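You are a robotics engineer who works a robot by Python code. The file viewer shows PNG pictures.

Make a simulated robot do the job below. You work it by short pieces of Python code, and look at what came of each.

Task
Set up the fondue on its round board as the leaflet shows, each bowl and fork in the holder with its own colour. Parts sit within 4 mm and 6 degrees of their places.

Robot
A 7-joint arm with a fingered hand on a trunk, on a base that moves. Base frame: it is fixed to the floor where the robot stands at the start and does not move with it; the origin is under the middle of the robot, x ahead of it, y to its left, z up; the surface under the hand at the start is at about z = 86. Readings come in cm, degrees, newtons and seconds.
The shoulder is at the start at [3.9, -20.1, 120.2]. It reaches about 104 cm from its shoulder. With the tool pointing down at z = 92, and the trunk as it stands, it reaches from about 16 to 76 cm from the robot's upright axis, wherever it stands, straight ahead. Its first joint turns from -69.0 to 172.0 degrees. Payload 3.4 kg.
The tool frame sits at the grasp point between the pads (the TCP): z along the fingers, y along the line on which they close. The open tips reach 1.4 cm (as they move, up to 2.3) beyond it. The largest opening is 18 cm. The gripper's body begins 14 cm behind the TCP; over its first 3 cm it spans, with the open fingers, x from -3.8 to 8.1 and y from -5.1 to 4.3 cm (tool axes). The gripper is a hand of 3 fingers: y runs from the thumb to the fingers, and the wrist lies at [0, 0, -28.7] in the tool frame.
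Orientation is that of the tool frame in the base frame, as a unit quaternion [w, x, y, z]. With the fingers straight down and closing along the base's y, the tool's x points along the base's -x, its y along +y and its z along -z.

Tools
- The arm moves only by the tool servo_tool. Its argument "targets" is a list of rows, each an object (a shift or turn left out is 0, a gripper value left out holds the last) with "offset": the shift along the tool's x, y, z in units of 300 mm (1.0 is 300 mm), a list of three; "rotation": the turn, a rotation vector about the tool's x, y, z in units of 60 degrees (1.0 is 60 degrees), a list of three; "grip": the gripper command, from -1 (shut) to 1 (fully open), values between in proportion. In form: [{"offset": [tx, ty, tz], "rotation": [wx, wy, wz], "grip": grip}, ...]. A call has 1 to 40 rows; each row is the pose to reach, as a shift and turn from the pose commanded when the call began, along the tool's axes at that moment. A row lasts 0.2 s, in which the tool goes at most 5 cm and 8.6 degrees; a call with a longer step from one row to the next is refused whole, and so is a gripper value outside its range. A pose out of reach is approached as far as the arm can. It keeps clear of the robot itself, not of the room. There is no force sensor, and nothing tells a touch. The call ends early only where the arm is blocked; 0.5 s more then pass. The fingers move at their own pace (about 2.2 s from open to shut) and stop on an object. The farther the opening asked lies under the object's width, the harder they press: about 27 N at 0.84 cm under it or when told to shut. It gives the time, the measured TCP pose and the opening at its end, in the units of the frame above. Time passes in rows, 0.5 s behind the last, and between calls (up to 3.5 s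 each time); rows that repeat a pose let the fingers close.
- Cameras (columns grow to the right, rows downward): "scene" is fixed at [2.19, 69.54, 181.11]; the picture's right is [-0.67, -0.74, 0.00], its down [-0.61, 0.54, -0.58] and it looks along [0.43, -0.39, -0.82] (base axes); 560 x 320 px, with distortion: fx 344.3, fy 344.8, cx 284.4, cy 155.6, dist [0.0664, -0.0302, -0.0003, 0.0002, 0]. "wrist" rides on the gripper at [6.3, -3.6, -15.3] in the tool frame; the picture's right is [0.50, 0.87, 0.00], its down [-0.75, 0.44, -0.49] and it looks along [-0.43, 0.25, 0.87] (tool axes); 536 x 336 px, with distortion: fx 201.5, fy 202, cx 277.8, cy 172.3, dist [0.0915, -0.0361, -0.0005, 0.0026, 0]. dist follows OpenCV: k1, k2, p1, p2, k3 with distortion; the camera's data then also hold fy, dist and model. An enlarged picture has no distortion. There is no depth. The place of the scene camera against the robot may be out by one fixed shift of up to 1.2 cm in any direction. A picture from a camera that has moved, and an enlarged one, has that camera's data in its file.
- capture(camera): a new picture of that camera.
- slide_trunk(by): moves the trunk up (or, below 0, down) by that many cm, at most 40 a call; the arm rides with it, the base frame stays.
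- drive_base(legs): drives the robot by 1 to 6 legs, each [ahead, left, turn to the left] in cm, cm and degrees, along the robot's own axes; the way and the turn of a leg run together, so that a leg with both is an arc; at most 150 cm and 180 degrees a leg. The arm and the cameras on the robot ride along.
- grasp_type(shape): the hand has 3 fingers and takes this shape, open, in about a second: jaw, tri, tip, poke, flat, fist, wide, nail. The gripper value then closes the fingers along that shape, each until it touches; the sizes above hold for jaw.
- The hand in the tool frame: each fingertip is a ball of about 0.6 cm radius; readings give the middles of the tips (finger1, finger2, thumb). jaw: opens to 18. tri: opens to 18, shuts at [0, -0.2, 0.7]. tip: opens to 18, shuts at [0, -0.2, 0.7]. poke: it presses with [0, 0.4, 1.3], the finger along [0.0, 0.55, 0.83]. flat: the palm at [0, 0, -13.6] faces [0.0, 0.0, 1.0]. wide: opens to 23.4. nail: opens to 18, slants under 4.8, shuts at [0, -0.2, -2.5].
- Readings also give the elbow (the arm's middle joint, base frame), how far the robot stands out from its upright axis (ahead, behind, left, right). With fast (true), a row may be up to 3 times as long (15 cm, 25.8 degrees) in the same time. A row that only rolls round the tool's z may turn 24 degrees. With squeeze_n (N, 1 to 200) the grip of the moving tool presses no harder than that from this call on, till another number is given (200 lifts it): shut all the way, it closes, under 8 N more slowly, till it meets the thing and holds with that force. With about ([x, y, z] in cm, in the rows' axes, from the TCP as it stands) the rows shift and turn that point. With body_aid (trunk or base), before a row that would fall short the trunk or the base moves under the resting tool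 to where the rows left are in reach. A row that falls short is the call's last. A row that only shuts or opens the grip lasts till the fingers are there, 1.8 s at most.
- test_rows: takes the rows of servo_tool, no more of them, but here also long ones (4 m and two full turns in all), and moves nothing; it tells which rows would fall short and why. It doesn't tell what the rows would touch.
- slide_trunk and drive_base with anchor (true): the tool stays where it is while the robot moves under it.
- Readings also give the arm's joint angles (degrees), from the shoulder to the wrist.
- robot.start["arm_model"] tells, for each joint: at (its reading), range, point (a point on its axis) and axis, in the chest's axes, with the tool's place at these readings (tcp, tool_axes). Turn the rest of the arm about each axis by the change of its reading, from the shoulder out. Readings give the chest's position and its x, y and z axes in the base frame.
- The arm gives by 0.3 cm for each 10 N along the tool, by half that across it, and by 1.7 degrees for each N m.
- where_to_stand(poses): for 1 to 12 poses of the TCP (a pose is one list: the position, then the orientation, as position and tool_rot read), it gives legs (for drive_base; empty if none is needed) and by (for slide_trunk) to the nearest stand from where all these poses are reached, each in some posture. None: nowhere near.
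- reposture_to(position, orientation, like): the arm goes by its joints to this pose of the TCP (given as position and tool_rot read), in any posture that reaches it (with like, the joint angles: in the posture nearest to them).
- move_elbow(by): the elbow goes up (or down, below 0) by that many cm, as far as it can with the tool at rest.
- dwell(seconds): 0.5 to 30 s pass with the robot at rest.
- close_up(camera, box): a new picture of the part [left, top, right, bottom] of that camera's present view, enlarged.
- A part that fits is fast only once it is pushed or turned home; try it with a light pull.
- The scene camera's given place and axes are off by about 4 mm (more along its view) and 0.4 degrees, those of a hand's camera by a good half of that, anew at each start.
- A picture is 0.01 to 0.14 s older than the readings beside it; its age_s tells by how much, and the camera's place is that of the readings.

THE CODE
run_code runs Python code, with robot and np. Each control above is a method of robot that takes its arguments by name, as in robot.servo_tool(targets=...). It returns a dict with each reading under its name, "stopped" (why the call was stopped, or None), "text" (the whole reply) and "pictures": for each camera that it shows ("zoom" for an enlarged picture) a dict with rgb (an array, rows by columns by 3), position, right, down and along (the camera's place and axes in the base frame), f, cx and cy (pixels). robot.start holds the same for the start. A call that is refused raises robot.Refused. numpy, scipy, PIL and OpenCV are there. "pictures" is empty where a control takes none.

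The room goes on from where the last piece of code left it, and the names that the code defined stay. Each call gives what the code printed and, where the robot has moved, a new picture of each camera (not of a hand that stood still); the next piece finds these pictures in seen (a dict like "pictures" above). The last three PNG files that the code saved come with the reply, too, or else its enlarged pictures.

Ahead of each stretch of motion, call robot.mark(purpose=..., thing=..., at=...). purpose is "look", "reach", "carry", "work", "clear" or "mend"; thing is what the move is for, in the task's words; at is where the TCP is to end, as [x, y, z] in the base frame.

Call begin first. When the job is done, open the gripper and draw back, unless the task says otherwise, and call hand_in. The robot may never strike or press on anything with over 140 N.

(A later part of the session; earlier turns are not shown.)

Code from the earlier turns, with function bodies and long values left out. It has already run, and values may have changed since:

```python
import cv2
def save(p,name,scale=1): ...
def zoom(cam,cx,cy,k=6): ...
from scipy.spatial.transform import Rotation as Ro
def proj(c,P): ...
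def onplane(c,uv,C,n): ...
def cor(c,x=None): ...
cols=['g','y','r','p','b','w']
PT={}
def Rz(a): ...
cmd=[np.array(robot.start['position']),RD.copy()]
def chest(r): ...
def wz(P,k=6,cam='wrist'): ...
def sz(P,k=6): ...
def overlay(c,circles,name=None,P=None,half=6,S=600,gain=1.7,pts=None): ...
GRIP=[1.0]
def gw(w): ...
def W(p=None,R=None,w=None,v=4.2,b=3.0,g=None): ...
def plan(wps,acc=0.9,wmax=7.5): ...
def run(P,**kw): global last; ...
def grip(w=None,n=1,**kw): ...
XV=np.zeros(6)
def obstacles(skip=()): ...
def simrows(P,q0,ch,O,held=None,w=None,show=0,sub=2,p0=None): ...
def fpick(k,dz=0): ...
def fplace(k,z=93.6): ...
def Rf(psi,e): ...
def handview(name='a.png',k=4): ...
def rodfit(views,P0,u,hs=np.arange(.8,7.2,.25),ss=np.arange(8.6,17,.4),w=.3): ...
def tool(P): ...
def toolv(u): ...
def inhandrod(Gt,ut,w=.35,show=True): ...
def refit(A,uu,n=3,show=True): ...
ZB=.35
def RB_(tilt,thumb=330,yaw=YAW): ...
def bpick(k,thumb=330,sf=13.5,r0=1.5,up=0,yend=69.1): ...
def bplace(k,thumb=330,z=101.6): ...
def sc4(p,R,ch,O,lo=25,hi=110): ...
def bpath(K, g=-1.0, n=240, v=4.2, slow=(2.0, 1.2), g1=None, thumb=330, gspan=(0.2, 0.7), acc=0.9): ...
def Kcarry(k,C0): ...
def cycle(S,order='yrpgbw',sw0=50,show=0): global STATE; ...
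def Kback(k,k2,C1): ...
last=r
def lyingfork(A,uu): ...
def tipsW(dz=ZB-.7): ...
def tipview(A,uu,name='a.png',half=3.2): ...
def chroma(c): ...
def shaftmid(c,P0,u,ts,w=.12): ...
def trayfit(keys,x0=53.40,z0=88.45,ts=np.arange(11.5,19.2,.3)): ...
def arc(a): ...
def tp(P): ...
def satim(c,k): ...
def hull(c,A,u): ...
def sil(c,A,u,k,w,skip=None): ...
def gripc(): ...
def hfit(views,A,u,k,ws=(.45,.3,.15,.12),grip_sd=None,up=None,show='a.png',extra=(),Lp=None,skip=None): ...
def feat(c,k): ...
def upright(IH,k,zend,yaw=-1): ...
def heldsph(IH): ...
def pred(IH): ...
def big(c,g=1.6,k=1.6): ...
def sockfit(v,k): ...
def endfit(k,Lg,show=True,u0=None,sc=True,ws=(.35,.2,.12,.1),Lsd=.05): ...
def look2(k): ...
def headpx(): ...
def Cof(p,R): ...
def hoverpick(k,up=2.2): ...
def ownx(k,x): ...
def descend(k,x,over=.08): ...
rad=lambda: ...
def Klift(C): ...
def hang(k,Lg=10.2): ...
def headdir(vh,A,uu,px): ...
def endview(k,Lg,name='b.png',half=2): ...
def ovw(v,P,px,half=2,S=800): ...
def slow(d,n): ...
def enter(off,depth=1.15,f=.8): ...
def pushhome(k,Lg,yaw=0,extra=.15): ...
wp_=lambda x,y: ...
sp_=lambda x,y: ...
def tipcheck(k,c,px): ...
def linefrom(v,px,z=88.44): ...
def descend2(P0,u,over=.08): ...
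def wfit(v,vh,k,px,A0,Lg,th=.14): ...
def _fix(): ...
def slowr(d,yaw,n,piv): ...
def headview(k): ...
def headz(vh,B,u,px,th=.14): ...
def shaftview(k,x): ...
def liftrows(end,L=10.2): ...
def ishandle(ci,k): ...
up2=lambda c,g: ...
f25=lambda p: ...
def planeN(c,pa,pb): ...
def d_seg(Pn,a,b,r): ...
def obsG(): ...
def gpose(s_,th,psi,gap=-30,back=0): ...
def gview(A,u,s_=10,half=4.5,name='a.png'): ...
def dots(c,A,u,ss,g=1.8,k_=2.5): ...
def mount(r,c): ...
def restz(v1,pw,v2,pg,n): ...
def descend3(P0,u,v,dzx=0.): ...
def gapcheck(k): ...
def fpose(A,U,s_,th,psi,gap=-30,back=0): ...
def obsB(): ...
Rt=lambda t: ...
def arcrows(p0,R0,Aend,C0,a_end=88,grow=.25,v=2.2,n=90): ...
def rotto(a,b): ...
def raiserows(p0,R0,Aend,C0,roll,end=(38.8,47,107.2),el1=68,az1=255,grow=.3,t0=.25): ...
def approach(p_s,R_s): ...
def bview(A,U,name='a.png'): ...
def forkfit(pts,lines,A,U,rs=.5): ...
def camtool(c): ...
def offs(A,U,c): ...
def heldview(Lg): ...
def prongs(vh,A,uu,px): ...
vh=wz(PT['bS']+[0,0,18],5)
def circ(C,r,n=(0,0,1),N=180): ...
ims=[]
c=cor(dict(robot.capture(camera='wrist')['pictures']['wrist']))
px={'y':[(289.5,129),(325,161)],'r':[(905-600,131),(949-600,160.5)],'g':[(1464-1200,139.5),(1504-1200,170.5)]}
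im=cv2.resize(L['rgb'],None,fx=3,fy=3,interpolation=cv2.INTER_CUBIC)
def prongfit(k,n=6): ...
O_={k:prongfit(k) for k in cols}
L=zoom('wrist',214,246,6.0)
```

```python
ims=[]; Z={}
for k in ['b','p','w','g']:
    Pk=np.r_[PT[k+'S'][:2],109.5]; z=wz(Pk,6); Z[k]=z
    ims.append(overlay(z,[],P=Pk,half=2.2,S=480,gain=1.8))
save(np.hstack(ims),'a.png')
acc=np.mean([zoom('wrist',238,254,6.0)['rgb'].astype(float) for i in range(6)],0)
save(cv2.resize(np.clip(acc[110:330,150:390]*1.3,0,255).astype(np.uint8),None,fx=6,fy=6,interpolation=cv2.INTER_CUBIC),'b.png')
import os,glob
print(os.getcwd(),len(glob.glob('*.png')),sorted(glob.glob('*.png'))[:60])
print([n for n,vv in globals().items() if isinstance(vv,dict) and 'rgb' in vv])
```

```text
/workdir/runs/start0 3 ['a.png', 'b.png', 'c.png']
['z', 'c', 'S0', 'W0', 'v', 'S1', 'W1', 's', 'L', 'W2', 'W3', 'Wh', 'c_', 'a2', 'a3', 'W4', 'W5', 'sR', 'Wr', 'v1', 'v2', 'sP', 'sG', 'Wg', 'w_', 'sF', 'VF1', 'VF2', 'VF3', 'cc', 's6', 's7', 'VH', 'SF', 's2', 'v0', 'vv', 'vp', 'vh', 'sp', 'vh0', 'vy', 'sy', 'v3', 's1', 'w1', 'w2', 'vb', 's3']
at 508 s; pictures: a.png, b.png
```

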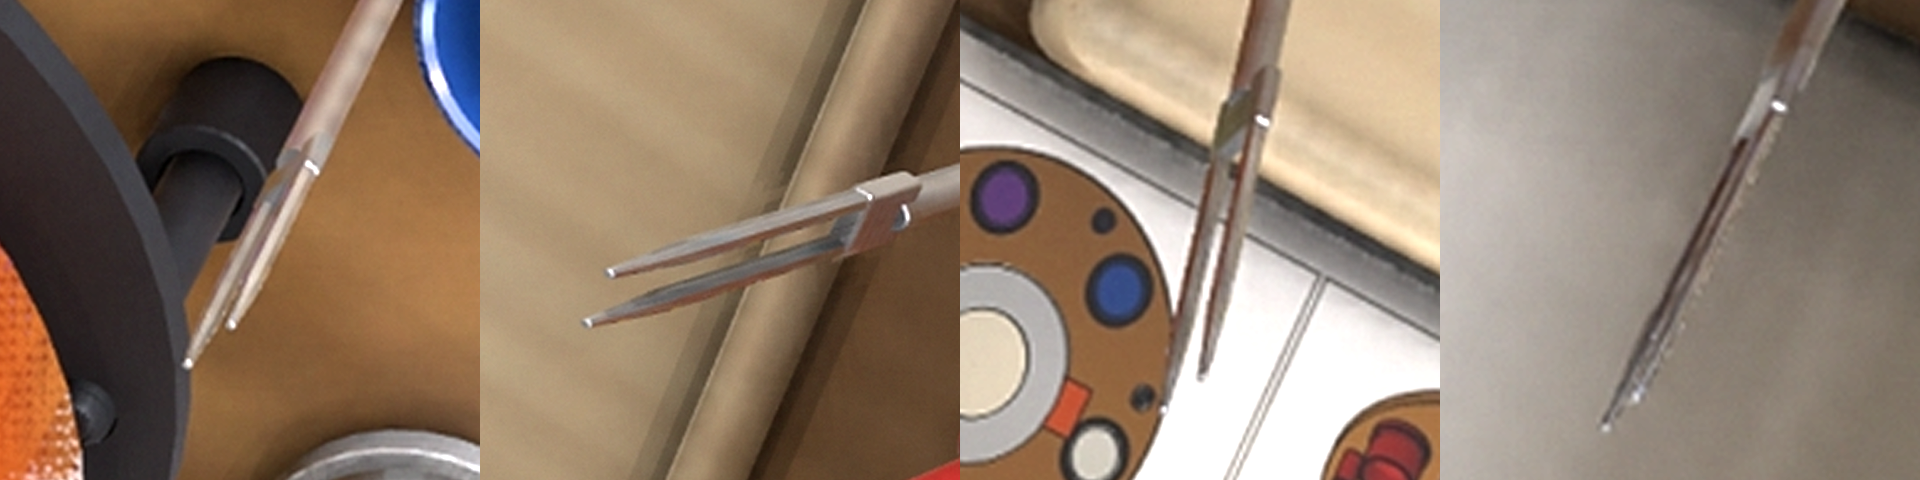

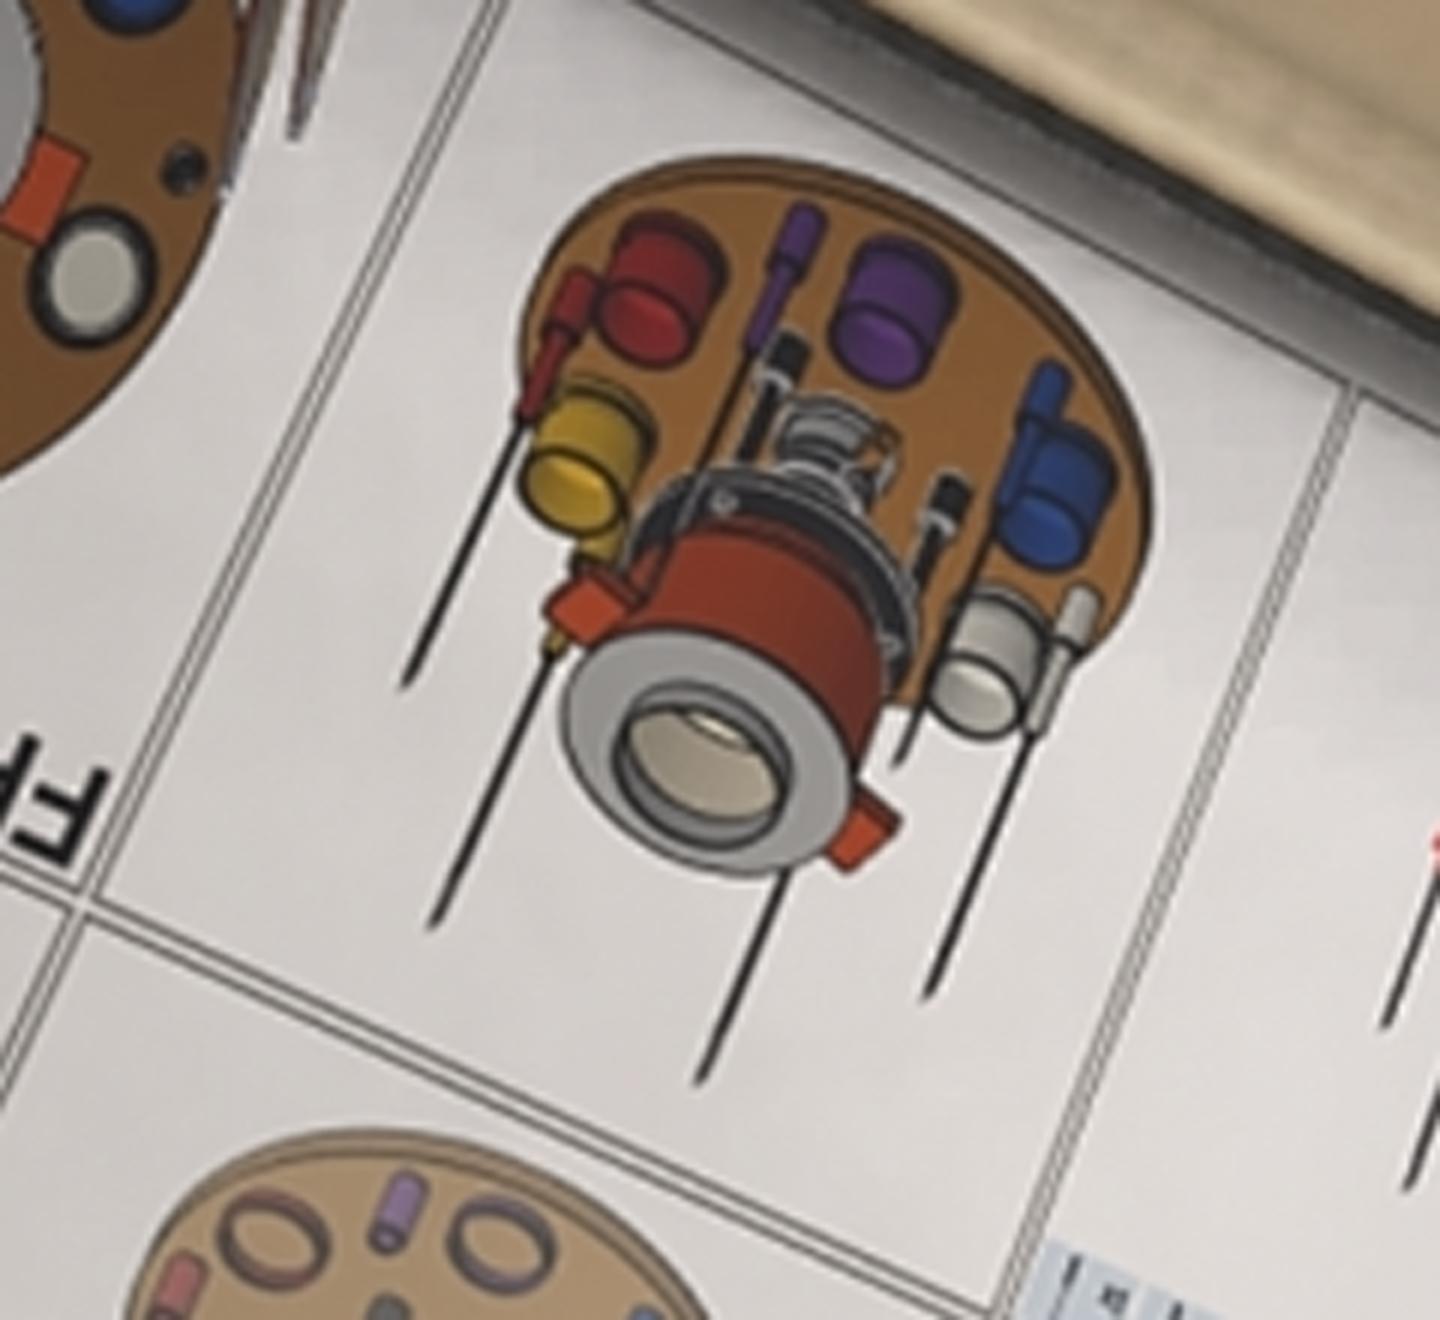

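```python
px={'b':[(188,364),(232,325)],'p':[(587-480,322),(610-480,272)],'w':[(1164-960,409),(1202-960,377)]}
for k in px:
    Pk=np.r_[PT[k+'S'][:2],109.5]; z=Z[k]
    d=(Pk-z['position'])@z['along']; ce=proj(z,Pk); sc=480/(2*2.2*z['f']/d)
    T=onplane(z,(np.array(px[k],float)-240)/sc+ce,np.array([0,0,110.96]),np.array([0,0,1.])); e=T[0]-T[1]
    print(k,'off',(T.mean(0)[:2]-PT[k+'S'][:2]).round(2),'dir %.1f spread %.3f'%(np.degrees(np.arctan2(e[1],e[0])),np.linalg.norm(e)))
# the earlier, much nearer picture of the blue fork just after letting go
save(np.clip(vh['rgb']*1.3,0,255).astype(np.uint8),'c.png')
print(last['text'])
```

```text
b off [0.12 0.2 ] dir -6.8 spread 0.605
p off [0.06 0.14] dir -3.2 spread 0.605
w off [0.12 0.23] dir -0.2 spread 0.586
time_s: 507.4
position: [26.47, 18.99, 118.25]
tool_rot: [0.016, -0.107, 0.994, 0.024]
opening: 11.75
shape: jaw
fingertips: [[5.62, 3.19, 0.75], [-5.54, 3.17, 0.81], [0.0, -6.39, 0.67]]
joint angles: [84.8, 57.4, -75.8, 140.6, 94.1, -95.6, -12.1]
elbow: [15.5, -16.88, 141.48]
joints allow a turn about the tool's z of: [180.0, -160.0]
trunk travel left (down, up): [-53.7, 0.6]
robot x, y, heading: [-15.9, 30.48, 6.9]
stands out: [47.8, 28.3, 25.7, 58.8]
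chest position: [-15.42, 29.77, 142.71]
chest axes: [[0.9923, 0.1236, -0.002], [-0.1236, 0.9923, 0.0045], [0.0025, -0.0042, 1.0]]
at 508 s; pictures: c.png
```

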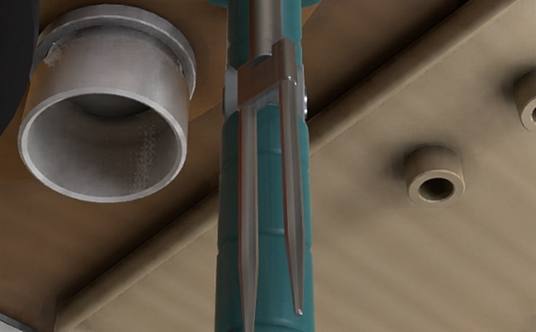

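```python
def Rth(th,lean=0,az=0):
    y=-np.array([np.cos(np.radians(th)),np.sin(np.radians(th)),0]); z=np.array([0,0,-1.]); R=np.array([np.cross(y,z),y,z]).T
    ax=np.array([np.sin(np.radians(az)),-np.cos(np.radians(az)),0]); return Ro.from_rotvec(ax*np.radians(lean)).as_matrix()@R
print(Rth(270,10,0).round(2))
pb=np.r_[PT['bS'][:2],108.6]; py=np.r_[PT['yS'][:2],108.6]
Rb=Rth(263)
P1=plan([W(pb+[0,0,6.5],Rb,w=3.5,v=3.5,b=2.5),W(pb,Rb,w=3.0,v=2.0)])
q1,_,_=simrows(P1,last['joint angles'],chest(last),obstacles(),show=3,p0=(cmd[0],cmd[1],GRIP[0])); print(tp(P1))
sv=(cmd[0].copy(),cmd[1].copy(),GRIP[0])
for lean in (0,6,10,14):
    Ry=Rth(261.5,lean,0); cmd[0]=pb.copy(); cmd[1]=Rth(269); GRIP[0]=gw(3)
    P2=plan([W(pb+[0,0,7],v=3,b=3),W(py+[0,0,7],Ry,w=3.5,b=3),W(py,Ry,w=3,v=2)])
    cmd[0],cmd[1],GRIP[0]=sv[0].copy(),sv[1].copy(),sv[2]
    print('lean',lean); simrows(P2,q1,chest(last),obstacles()); print(tp(P1+P2))
print(XV)
```

```text
[[-0.98  0.    0.17]
 [ 0.    1.    0.  ]
 [-0.17  0.   -0.98]]
    0 [ 27.  19. 118.] z [ 0.   0.1 -1. ] x [-1.  -0.2 -0. ] [ 85  58 -76 139  94 -95 -13] sw 83 E [ 15. -18. 141.] bfork/dist 10.3, pfork/pad 13.5 
    3 [ 31.  18. 117.] z [ 0.  0. -1.] x [-1.  -0.1 -0. ] [ 83  56 -78 132  91 -96 -11] sw 83 E [ 16. -17. 141.] bfork/dist 5.9, wfork/pad 11.9 
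    6 [ 36.  16. 114.] z [ 0.  0. -1.] x [-1.   0.1 -0. ] [ 82  54 -80 122  88 -95  -8] sw 84 E [ 17. -15. 140.] bfork/dist 2.2, pot/pad 8.5 
    9 [ 36.  16. 109.] z [ 0.  0. -1.] x [-1.   0.1  0. ] [ 77  54 -83 121  82 -91  -9] sw 85 E [ 17. -15. 138.] bfork/dist 1.0, pot/pad 5.1 
    10 [ 36.  16. 109.] z [ 0.  0. -1.] x [-1.   0.1  0. ] [ 77  53 -83 121  81 -91  -9] sw 85 E [ 17. -15. 137.] bfork/dist 1.0, pot/pad 4.9 
11 rows; bfork/dist@10 1.0, pot/pad@10 4.9, collar/pad@10 7.8, handles/pad@10 9.6, pfork/mid@10 10.0, wfork/mid@10 10.0 | fails 0 margin 5 body 16 maxstep 4 q [ 77  53 -83 121  81 -91  -9] sw 85
every row is in reach
lean 0
17 rows; yfork/dist@16 1.0, bfork/dist@0 1.0, pot/pad@16 4.3, collar/pad@6 6.8, handles/pad@7 9.6, rfork/pad@9 9.6 | fails 5 margin 18 body 26 maxstep 20 q [ 86  16 -91  24  90 -86 -67] sw 91
would fall short: row 24, 25, 26, 27, 28 (row 24: the arm is stretched; short by 1.7 cm and 0.0 degrees; no clear posture reaches the last pose from here; it does with the base 10.0 cm ahead and 0.0 to the left; it does with the tool turned by [18.0, -24.0, 0.0] degrees about the base axes; with body_aid the robot looks for a place from which the rows are in reach)
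lean 6
17 rows; yfork/dist@16 0.9, bfork/dist@0 1.0, pot/pad@16 4.2, collar/pad@9 6.6, handles/pad@8 9.4, rfork/pad@9 9.6 | fails 0 margin 19 body 26 maxstep 11 q [ 83  23 -83  36  80 -82 -61] sw 78
every row is in reach
lean 10
17 rows; yfork/dist@16 0.9, bfork/dist@0 1.0, pot/pad@16 4.1, collar/pad@9 6.5, handles/pad@8 9.3, rfork/pad@9 9.6 | fails 0 margin 19 body 26 maxstep 9 q [ 82  30 -83  51  78 -79 -53] sw 80
every row is in reach
lean 14
17 rows; yfork/dist@16 0.8, bfork/dist@0 1.0, pot/pad@16 4.0, collar/mid@16 6.4, handles/pad@8 9.2, rfork/pad@9 9.6 | fails 0 margin 19 body 26 maxstep 8 q [ 80  34 -83  60  74 -76 -48] sw 81
every row is in reach
[0. 0. 0. 0. 0. 0.]
at 508 s; pictures: scene, wrist
```

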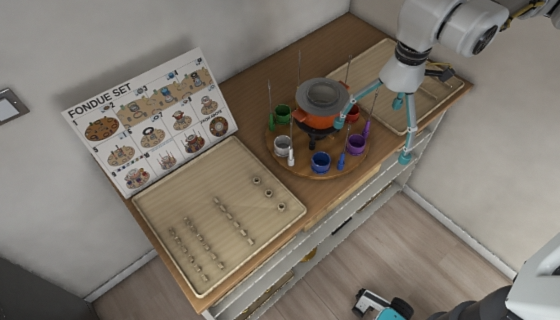

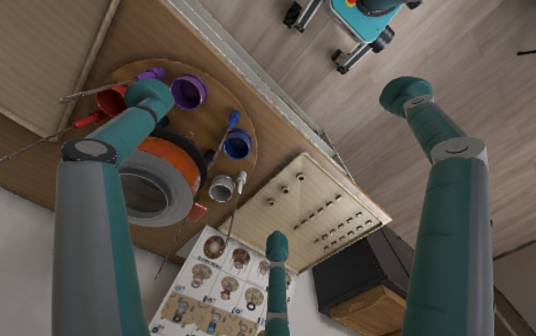

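```python
robot.mark(purpose='mend',thing='blue fork',at=[36.0,16.2,108.6])
r=run(P1)
def headview(k,name='a.png'):
    Pk=np.r_[PT[k+'S'][:2],109.3]; z=wz(Pk,6); s=sz(Pk,6)
    save(np.hstack([overlay(z,[],P=Pk,half=3,S=800,gain=1.6),overlay(s,[],P=Pk,half=3,S=800,gain=1.8)]),name); return z,s,Pk
def headdir(z,Pk,px,half=3,S=800,zt=110.96):
    d=(Pk-z['position'])@z['along']; ce=proj(z,Pk); sc=S/(2*half*z['f']/d)
    T=onplane(z,(np.array(px,float)-S/2)/sc+ce,np.array([0,0,zt]),np.array([0,0,1.])); e=T[0]-T[1]
    print('off',(T.mean(0)[:2]-Pk[:2]).round(2),'dir %.1f spread %.3f'%(np.degrees(np.arctan2(e[1],e[0])),np.linalg.norm(e))); return T.mean(0)
z,s,Pk=headview('b'); print(gripc(),last['fingertips'])
```

```text
t 510.7 stop None p [ 36.04  16.31 108.64] open 3.3 q [ 76  53 -83 122  81 -91  -8] elbow [ 17. -15. 138.] base [-15.9, 30.48, 6.9]
   err [0.08 0.1  0.04] rot err [-0.24 -0.1   0.23] swivel 84 trunk 0.6
[ 36.1   16.38 108.29] [[2.0, 1.13, 0.68], [-2.06, 1.19, 0.78], [-0.02, -2.22, 0.7]]
at 511 s; pictures: scene, wrist, a.png
```

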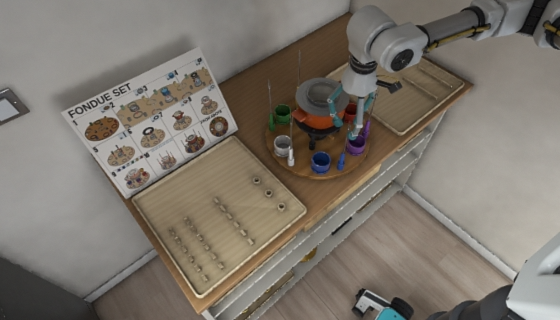

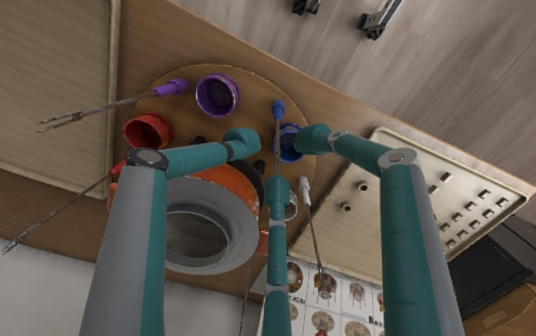

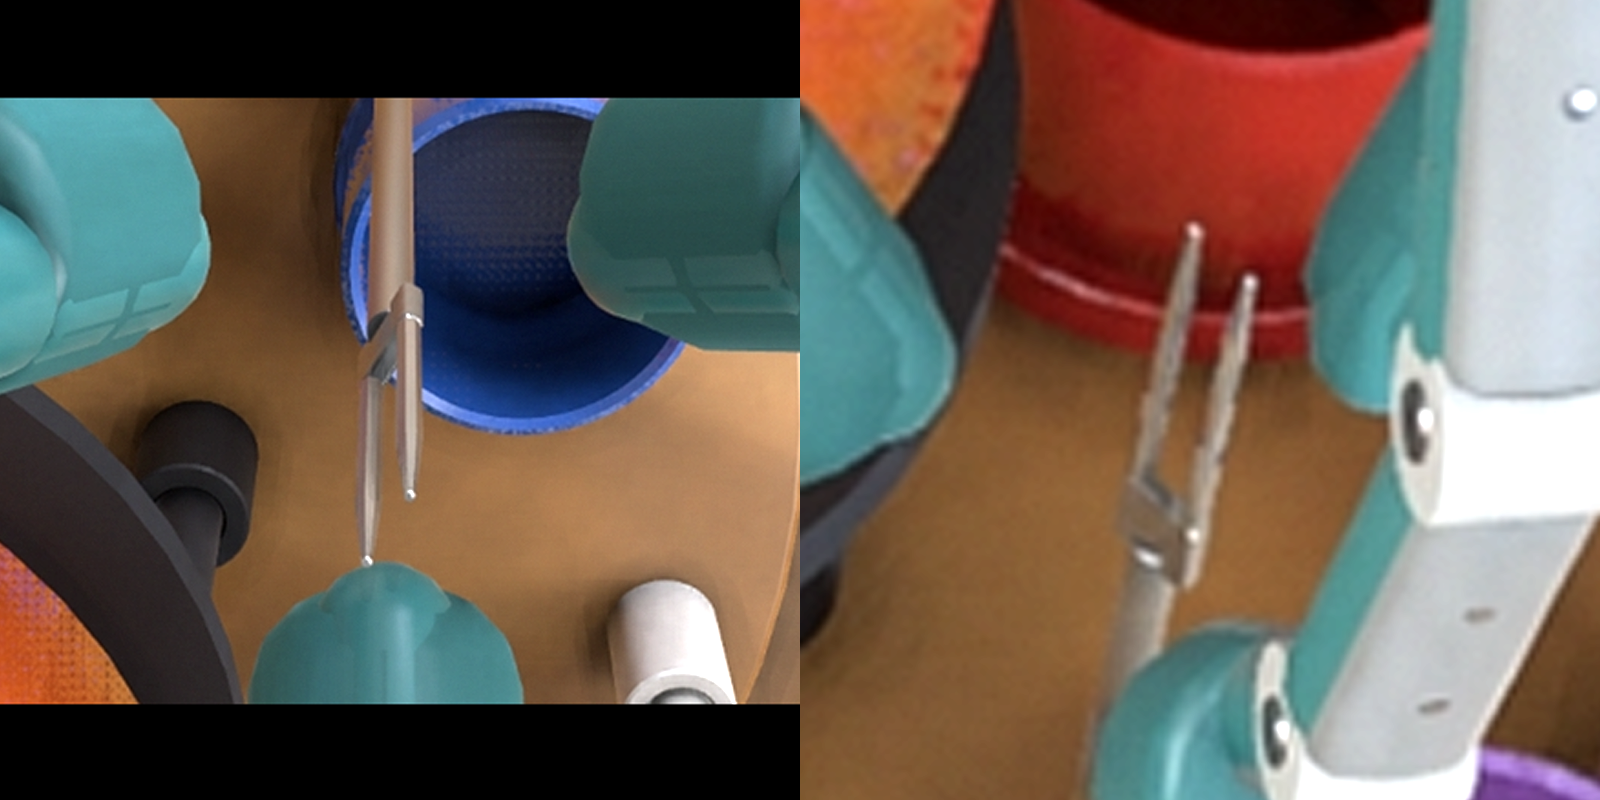

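```python
Tm=headdir(z,Pk,[(367,561),(410,494)]); headdir(s,Pk,[(1194-800,231),(1250-800,282)])
print(Tm-gripc(), ZB)
```

```text
off [ 0.19 -0.01] dir -6.3 spread 0.606
off [0.04 0.08] dir -6.2 spread 0.614
[ 0.05 -0.18  2.67] 0.35
at 511 s; pictures: none, as the robot has not moved
```

```python
grip(None,1,squeeze_n=2)
z,s,Pk=headview('b','b.png')
c0=cmd[0].copy(); R0_=cmd[1].copy()
r=run([(c0.copy(),Rz(a)@R0_,-1.) for a in (1.5,4,5.5)]); print(r['fingertips'])
z,s,Pk=headview('b')
```

```text
t 512.3 stop None p [ 36.13  16.22 108.57] open 0.0 q [ 76  53 -83 122  81 -91  -8] elbow [ 17. -15. 137.] base [-15.9, 30.48, 6.9]
   err [ 0.17  0.01 -0.03] rot err [-0.24 -0.1  -0.22] swivel 84 trunk 0.6
   tips [[0.67, 0.35, 0.7], [-0.67, 0.38, 0.79], [-0.03, -0.6, 0.83]]
t 513.2 stop None p [ 36.22  16.46 108.65] open 0.0 q [ 76  53 -83 121  81 -91 -13] elbow [ 17. -15. 137.] base [-15.9, 30.48, 6.9]
   err [0.26 0.25 0.05] rot err [ 0.    0.11 -0.33] swivel 84 trunk 0.6
[[0.71, 0.34, 0.83], [-0.67, 0.38, 0.79], [-0.03, -0.6, 0.83]]
at 513 s; pictures: scene, wrist, b.png, a.png
```

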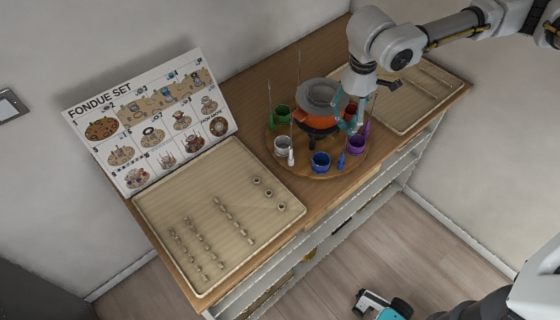

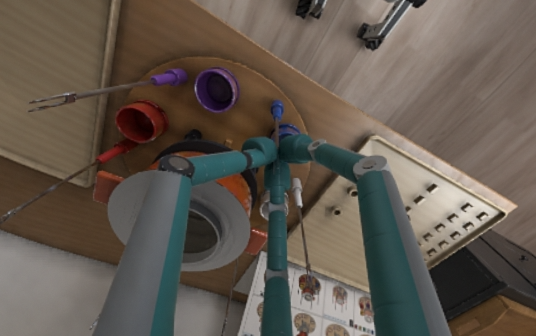

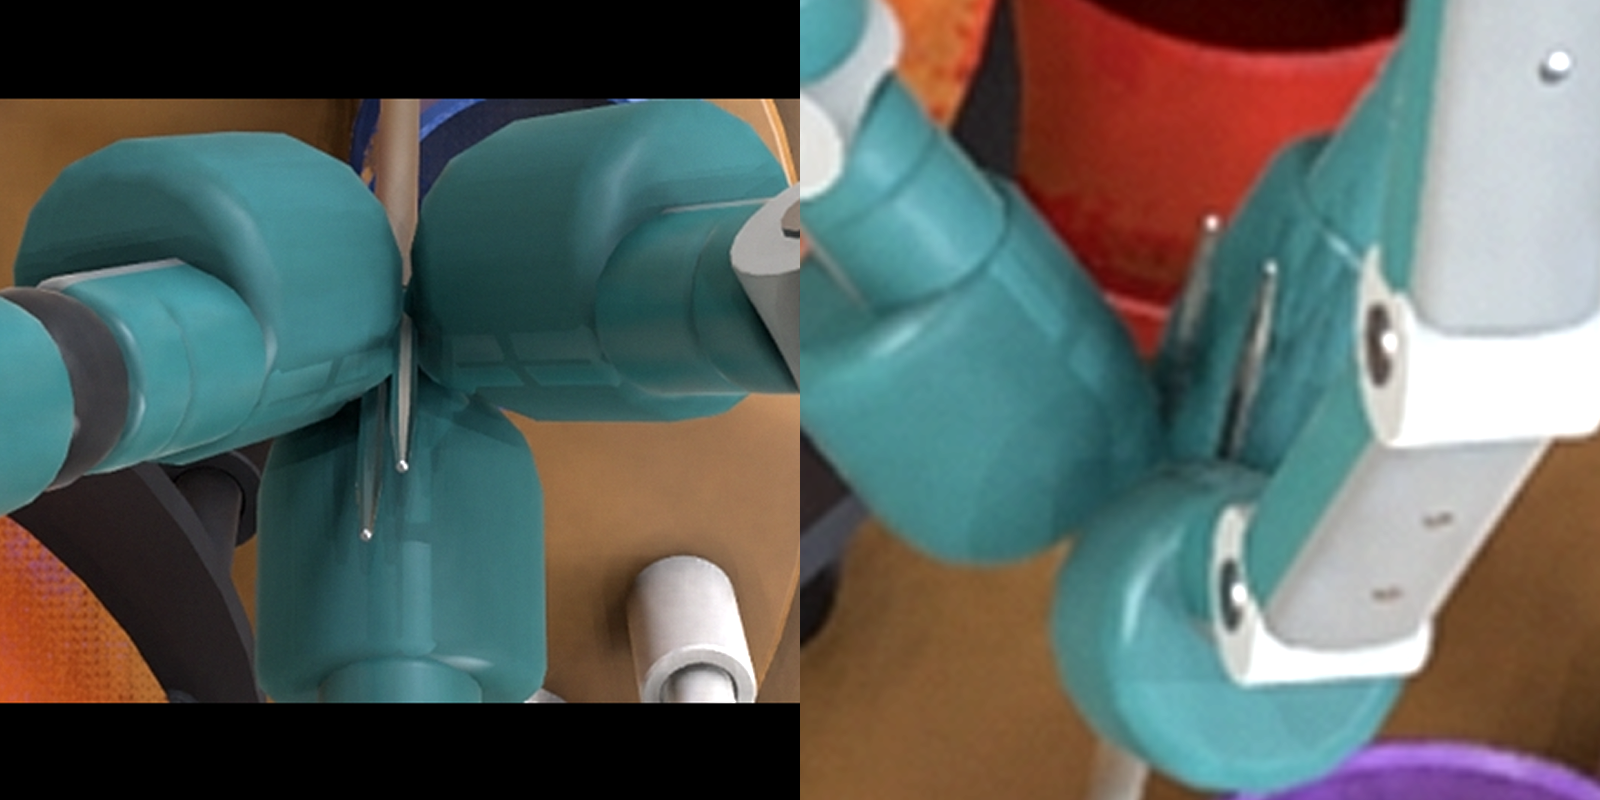

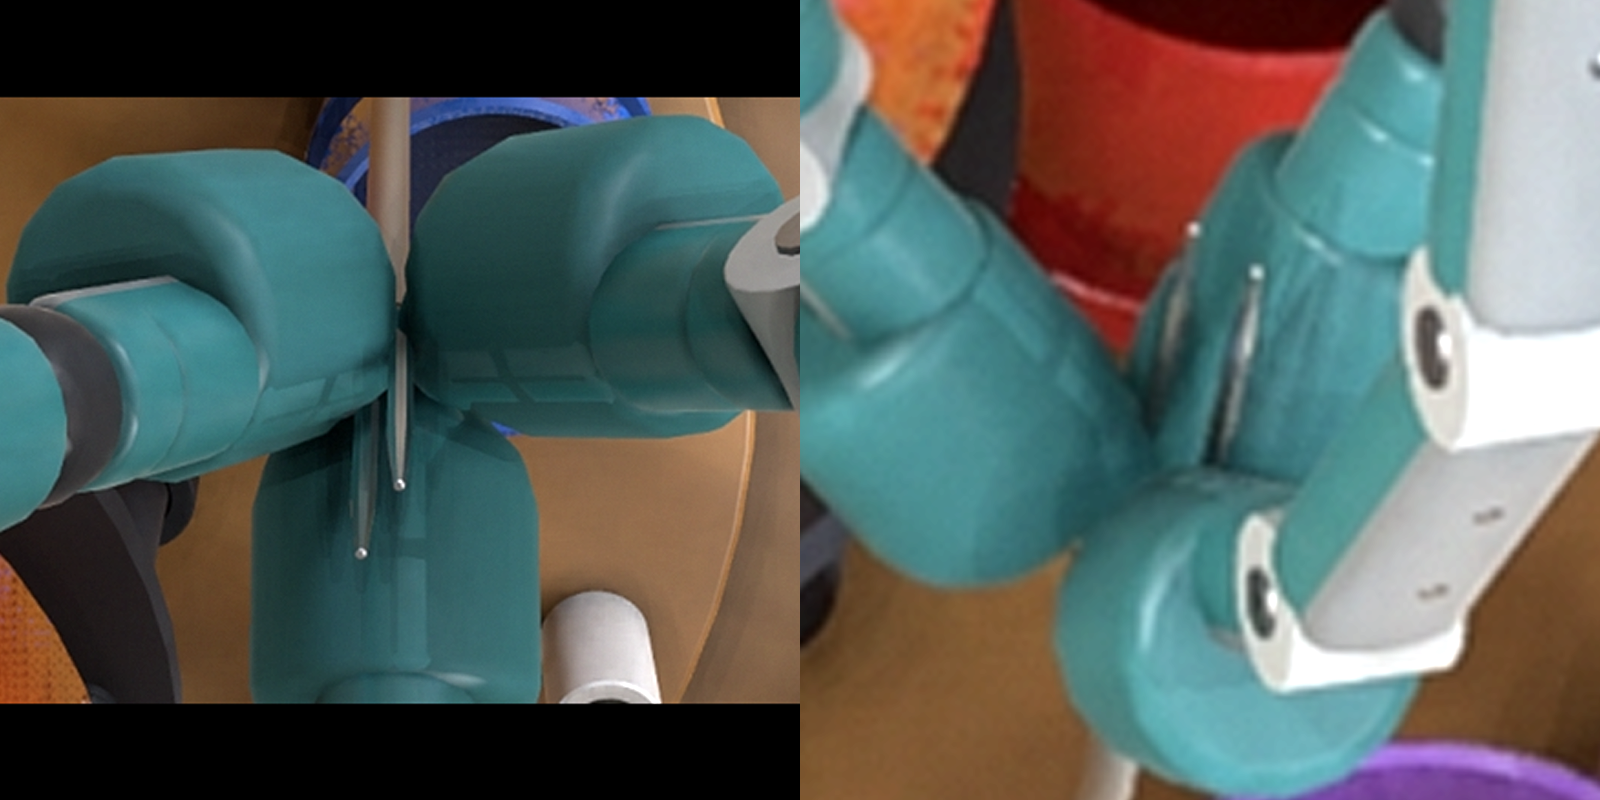

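```python
headdir(z,Pk,[(361,553),(400,485)]); headdir(s,Pk,[(1193-800,230),(1256-800,272)])
```

```text
off [ 0.15 -0.07] dir 1.3 spread 0.598
off [0.06 0.03] dir 3.7 spread 0.588
at 513 s; pictures: none, as the robot has not moved
```

```python
r=run([(c0.copy(),Rz(3.0)@R0_,-1.),(c0.copy(),Rz(3.0)@R0_,-1.),(c0.copy(),Rz(3.0)@R0_,gw(3.0))]); print(r['fingertips'])
z,s,Pk=headview('b')
```

```text
t 514.9 stop None p [ 36.21  16.25 108.64] open 2.78 q [ 76  53 -83 121  81 -91 -11] elbow [ 17. -15. 138.] base [-15.9, 30.48, 6.9]
   err [0.25 0.04 0.04] rot err [ 0.01  0.23 -0.13] swivel 84 trunk 0.6
[[1.95, 1.14, 0.82], [-1.8, 1.07, 0.81], [-0.02, -2.2, 0.84]]
at 515 s; pictures: scene, wrist, a.png
```

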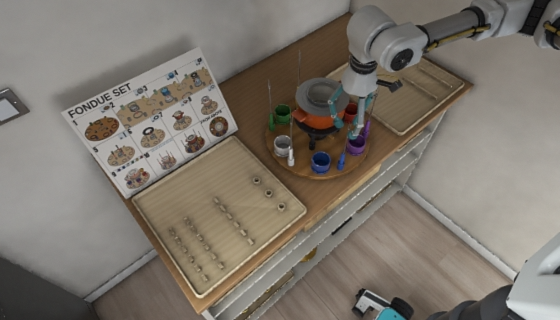

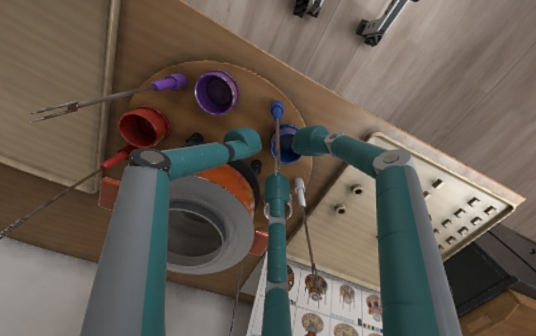

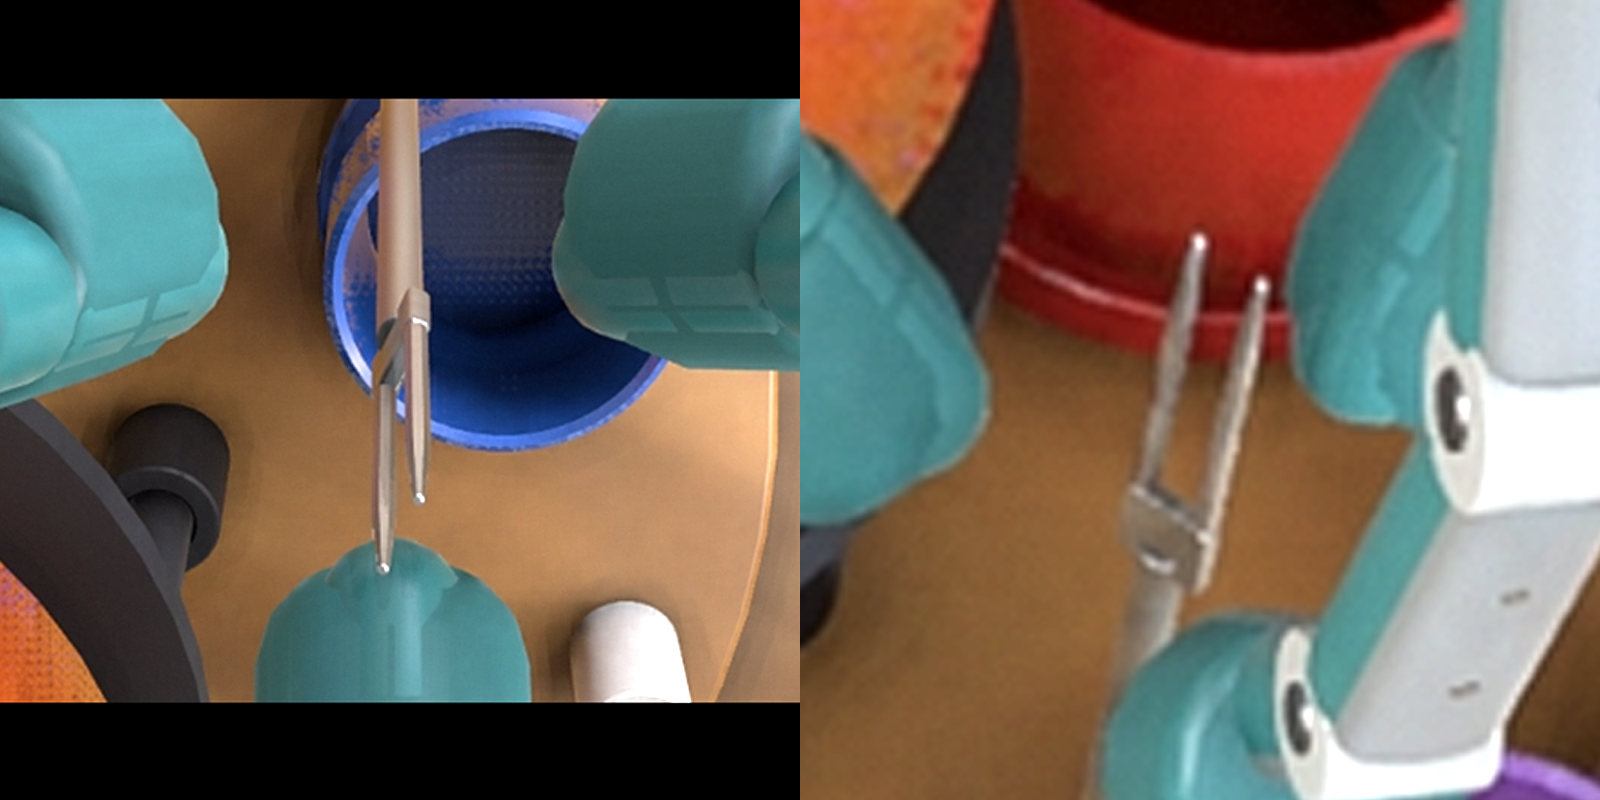

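```python
headdir(z,Pk,[(383,568),(419,498)]); headdir(s,Pk,[(1199-800,242),(1262-800,286)])
Ry=Rth(261.5,7,0); pyy=py+[-.1,0,0]
P2=plan([W(cmd[0]+[0,0,7.5],v=3,b=3),W(pyy+[0,0,7.5],Ry,w=3.5,b=3),W(pyy,Ry,w=3,v=2)])
simrows(P2,last['joint angles'],chest(last),obstacles(),show=2,p0=(cmd[0],cmd[1],GRIP[0])); print(tp(P2))
```

```text
off [0.2 0.1] dir 1.6 spread 0.604
off [-0.05  0.09] dir 2.2 spread 0.600
    0 [ 36.  16. 109.] z [ 0.  0. -1.] x [-1.   0.1  0. ] [ 76  53 -82 121  82 -92 -12] sw 84 E [ 17. -15. 138.] bfork/dist 1.0, pot/pad 5.3 
    2 [ 36.  16. 113.] z [ 0.  0. -1.] x [-1.   0.1 -0. ] [ 80  54 -80 122  86 -95 -11] sw 83 E [ 17. -15. 139.] bfork/dist 1.5, pot/pad 8.0 
    4 [ 39.  15. 116.] z [ 0.  0. -1.] x [-1.   0.1 -0. ] [ 83  53 -78 117  88 -97 -15] sw 83 E [ 18. -15. 140.] bfork/pad 3.2, pot/pad 9.0 
    6 [ 46.  13. 116.] z [ 0.  0. -1.] x [-1.   0.1 -0. ] [ 83  50 -79 105  85 -96 -23] sw 82 E [ 19. -13. 140.] bfork/pad 7.0, collar/pad 7.4 
    8 [ 54.  10. 116.] z [ 0.1  0.  -1. ] x [-1.   0.1 -0.1] [ 84  44 -79  87  82 -94 -34] sw 81 E [ 21. -10. 141.] collar/pad 7.2, pot/pad 8.6 
    10 [ 61.   8. 116.] z [ 0.1  0.  -1. ] x [-1.   0.1 -0.1] [ 86  36 -80  66  80 -91 -46] sw 80 E [ 24.  -5. 141.] yfork/pad 4.4, collar/pad 7.6 
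    12 [ 66.   7. 115.] z [ 0.1  0.  -1. ] x [-1.   0.1 -0.1] [ 86  27 -81  46  80 -87 -56] sw 78 E [ 26.   0. 141.] yfork/dist 2.7, pot/pad 8.2 
    14 [ 66.   6. 111.] z [ 0.1  0.  -1. ] x [-1.   0.1 -0.1] [ 84  26 -82  43  79 -83 -57] sw 78 E [ 26.   1. 140.] yfork/dist 1.0, pot/pad 5.2 
    16 [ 66.   6. 109.] z [ 0.1  0.  -1. ] x [-1.   0.1 -0.1] [ 82  25 -82  42  79 -81 -58] sw 78 E [ 26.   1. 139.] yfork/dist 1.0, pot/pad 4.1 
17 rows; yfork/dist@16 1.0, bfork/dist@0 1.0, pot/pad@16 4.1, collar/mid@16 6.8, rfork/pad@9 9.7, handles/pad@16 9.8 | fails 0 margin 18 body 26 maxstep 11 q [ 82  25 -82  42  79 -81 -58] sw 78
every row is in reach
at 515 s; pictures: scene, wrist
```

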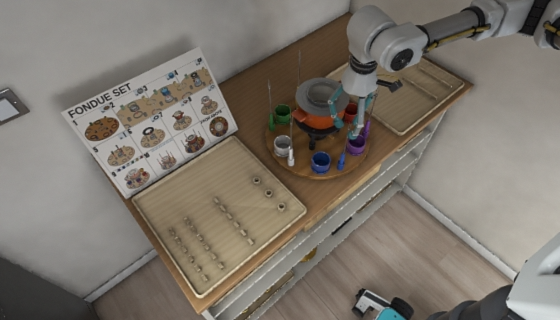

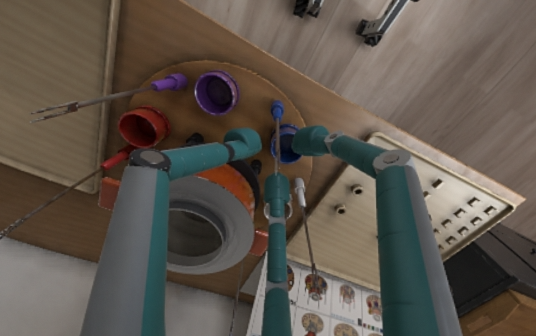

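```python
P2=plan([W(cmd[0]+[0,0,7.5],v=3,b=3),W(pyy+[0,0,7.5],Ry,w=3.8,v=3.6,b=2.5),W(pyy,Ry,w=3.2,v=1.6)])
robot.mark(purpose='mend',thing='yellow fork',at=[65.9,6.4,108.6])
r=run(P2); z,s,Pk=headview('y'); print(gripc(),last['fingertips'])
```

```text
t 519.9 stop None p [ 66.03   6.34 108.62] open 2.98 q [ 82  27 -82  45  79 -82 -56] elbow [ 26.   1. 139.] base [-15.9, 30.48, 6.9]
   err [ 0.12 -0.1   0.02] rot err [-0.05  0.1  -0.01] swivel 79 trunk 0.6
[ 66.01   6.33 108.26] [[1.95, 1.14, 0.82], [-1.84, 1.11, 0.64], [0.03, -2.23, 0.83]]
at 520 s; pictures: scene, wrist, a.png
```

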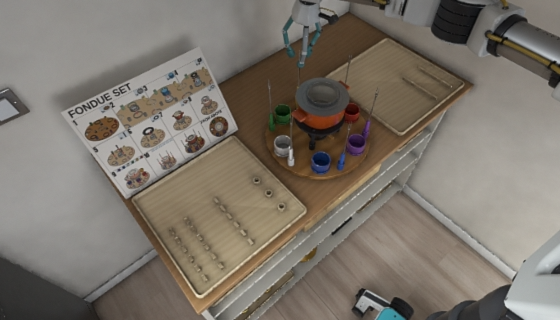

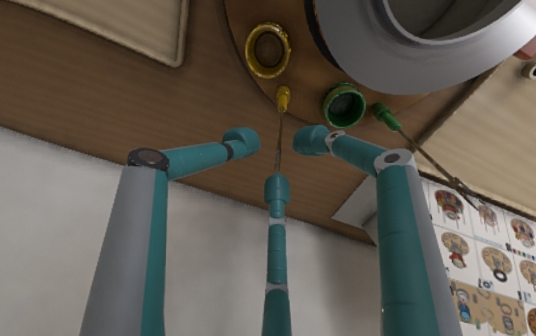

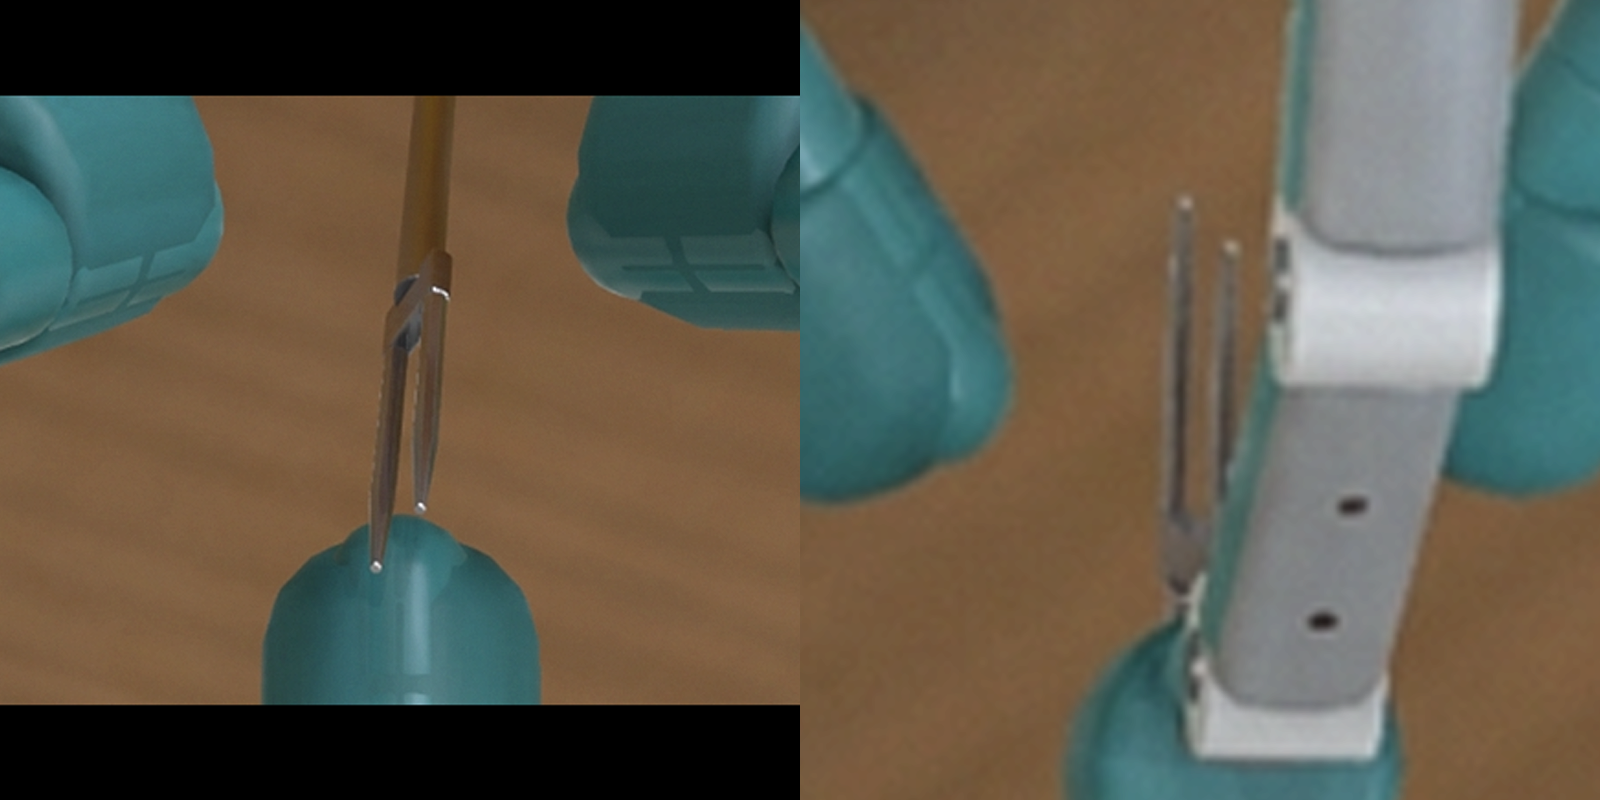

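```python
Tm=headdir(z,Pk,[(376,567),(420,508)]); headdir(s,Pk,[(1185-800,203),(1231-800,247)])
print(Tm-gripc())
grip(None,1,squeeze_n=2)
z,s,Pk=headview('y')
```

```text
off [0.02 0.08] dir -9.3 spread 0.602
off [-0.07  0.06] dir -9.2 spread 0.606
[0.02 0.19 2.7 ]
t 521.5 stop None p [ 66.13   6.52 108.62] open 0.0 q [ 82  26 -82  45  79 -82 -56] elbow [ 26.   1. 139.] base [-15.9, 30.48, 6.9]
   err [0.22 0.08 0.02] rot err [-0.16  0.23  0.11] swivel 79 trunk 0.6
   tips [[0.47, 0.4, 0.8], [-0.75, 0.44, 0.73], [0.04, -0.64, 0.77]]
at 521 s; pictures: scene, wrist, a.png
```

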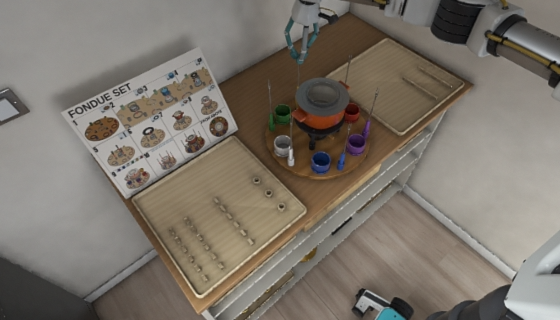

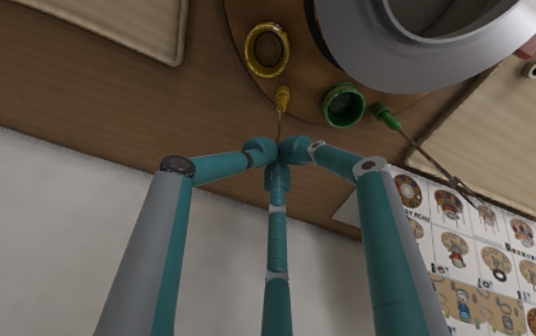

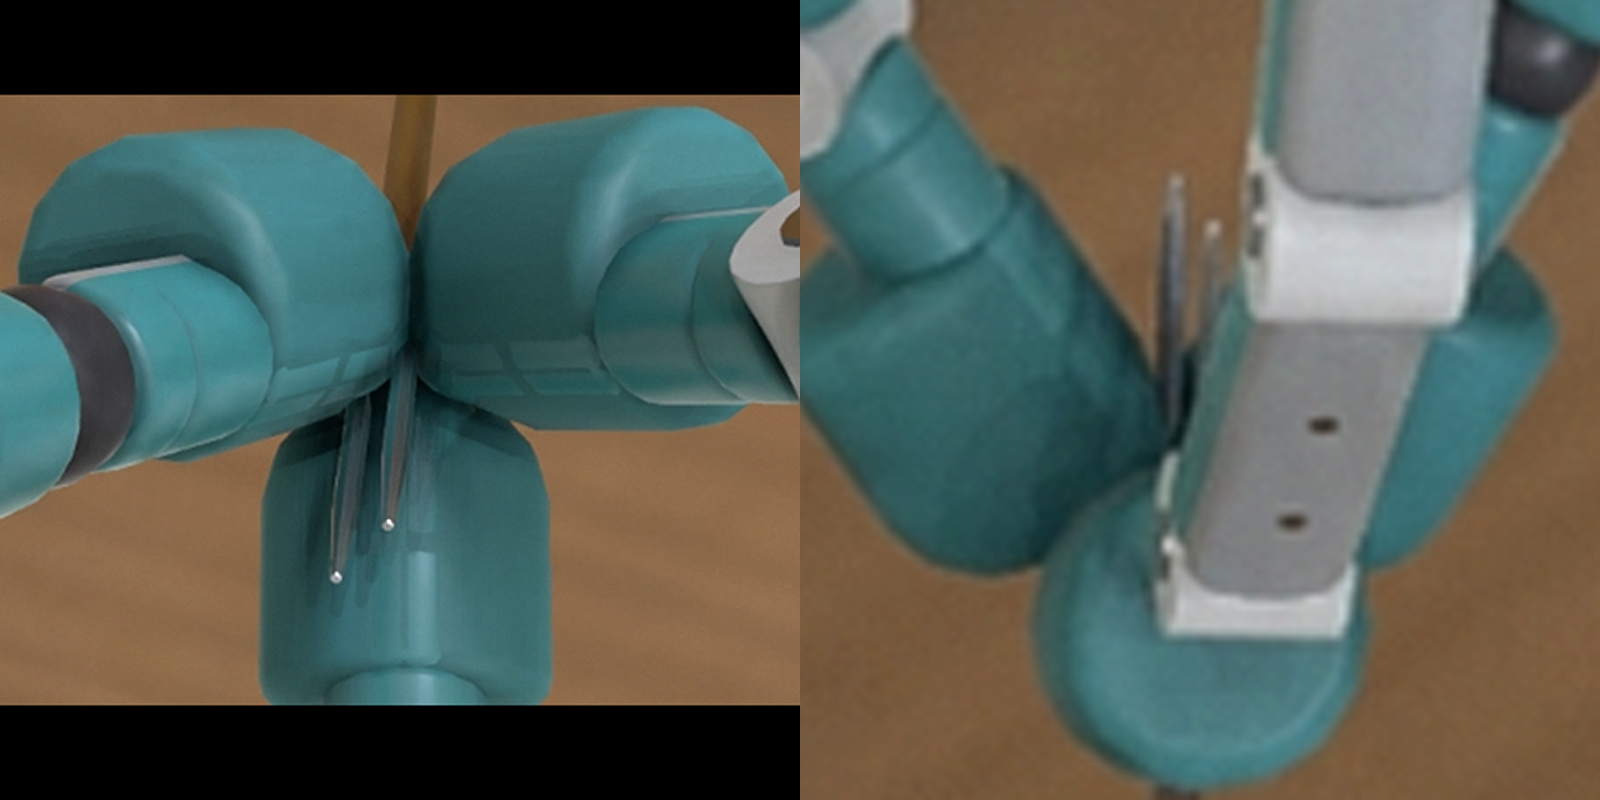

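```python
import io,contextlib
def hd(z,Pk,px,half=3,S=800,zt=110.96):
    d=(Pk-z['position'])@z['along']; ce=proj(z,Pk); sc=S/(2*half*z['f']/d)
    T=onplane(z,(np.array(px,float)-S/2)/sc+ce,np.array([0,0,zt]),np.array([0,0,1.])); e=T[0]-T[1]; a=np.degrees(np.arctan2(e[1],e[0]))
    print('off',(T.mean(0)[:2]-Pk[:2]).round(2),'dir %.1f spread %.3f'%(a,np.linalg.norm(e))); return a
a1=hd(z,Pk,[(336,577),(388,524)]); a2=hd(s,Pk,[(1176-800,180),(1214-800,229)])
turn=-1-(a1*2+a2)/3; print(turn); assert 5<turn<24
c0=cmd[0].copy(); R0_=cmd[1].copy(); G0=gripc()-np.array(last['position'])
n=5; t=np.arange(1,n+1)/n; t=3*t*t-2*t**3
P=[(c0+G0-Rz(a*turn)@G0,Rz(a*turn)@R0_,-1.) for a in t]; print(tp(P))
r=run(P); z,s,Pk=headview('y')
```

```text
off [ 0.23 -0.11] dir -16.5 spread 0.598
off [ 0.17 -0.04] dir -16.7 spread 0.628
15.5904427495915
every row is in reach
t 522.9 stop None p [ 66.05   6.5  108.7 ] open 0.0 q [ 82  27 -81  44  80 -82 -73] elbow [ 26.   1. 139.] base [-15.9, 30.48, 6.9]
   err [0.13 0.11 0.1 ] rot err [-0.21  0.07  0.02] swivel 79 trunk 0.6
at 523 s; pictures: scene, wrist, a.png
```

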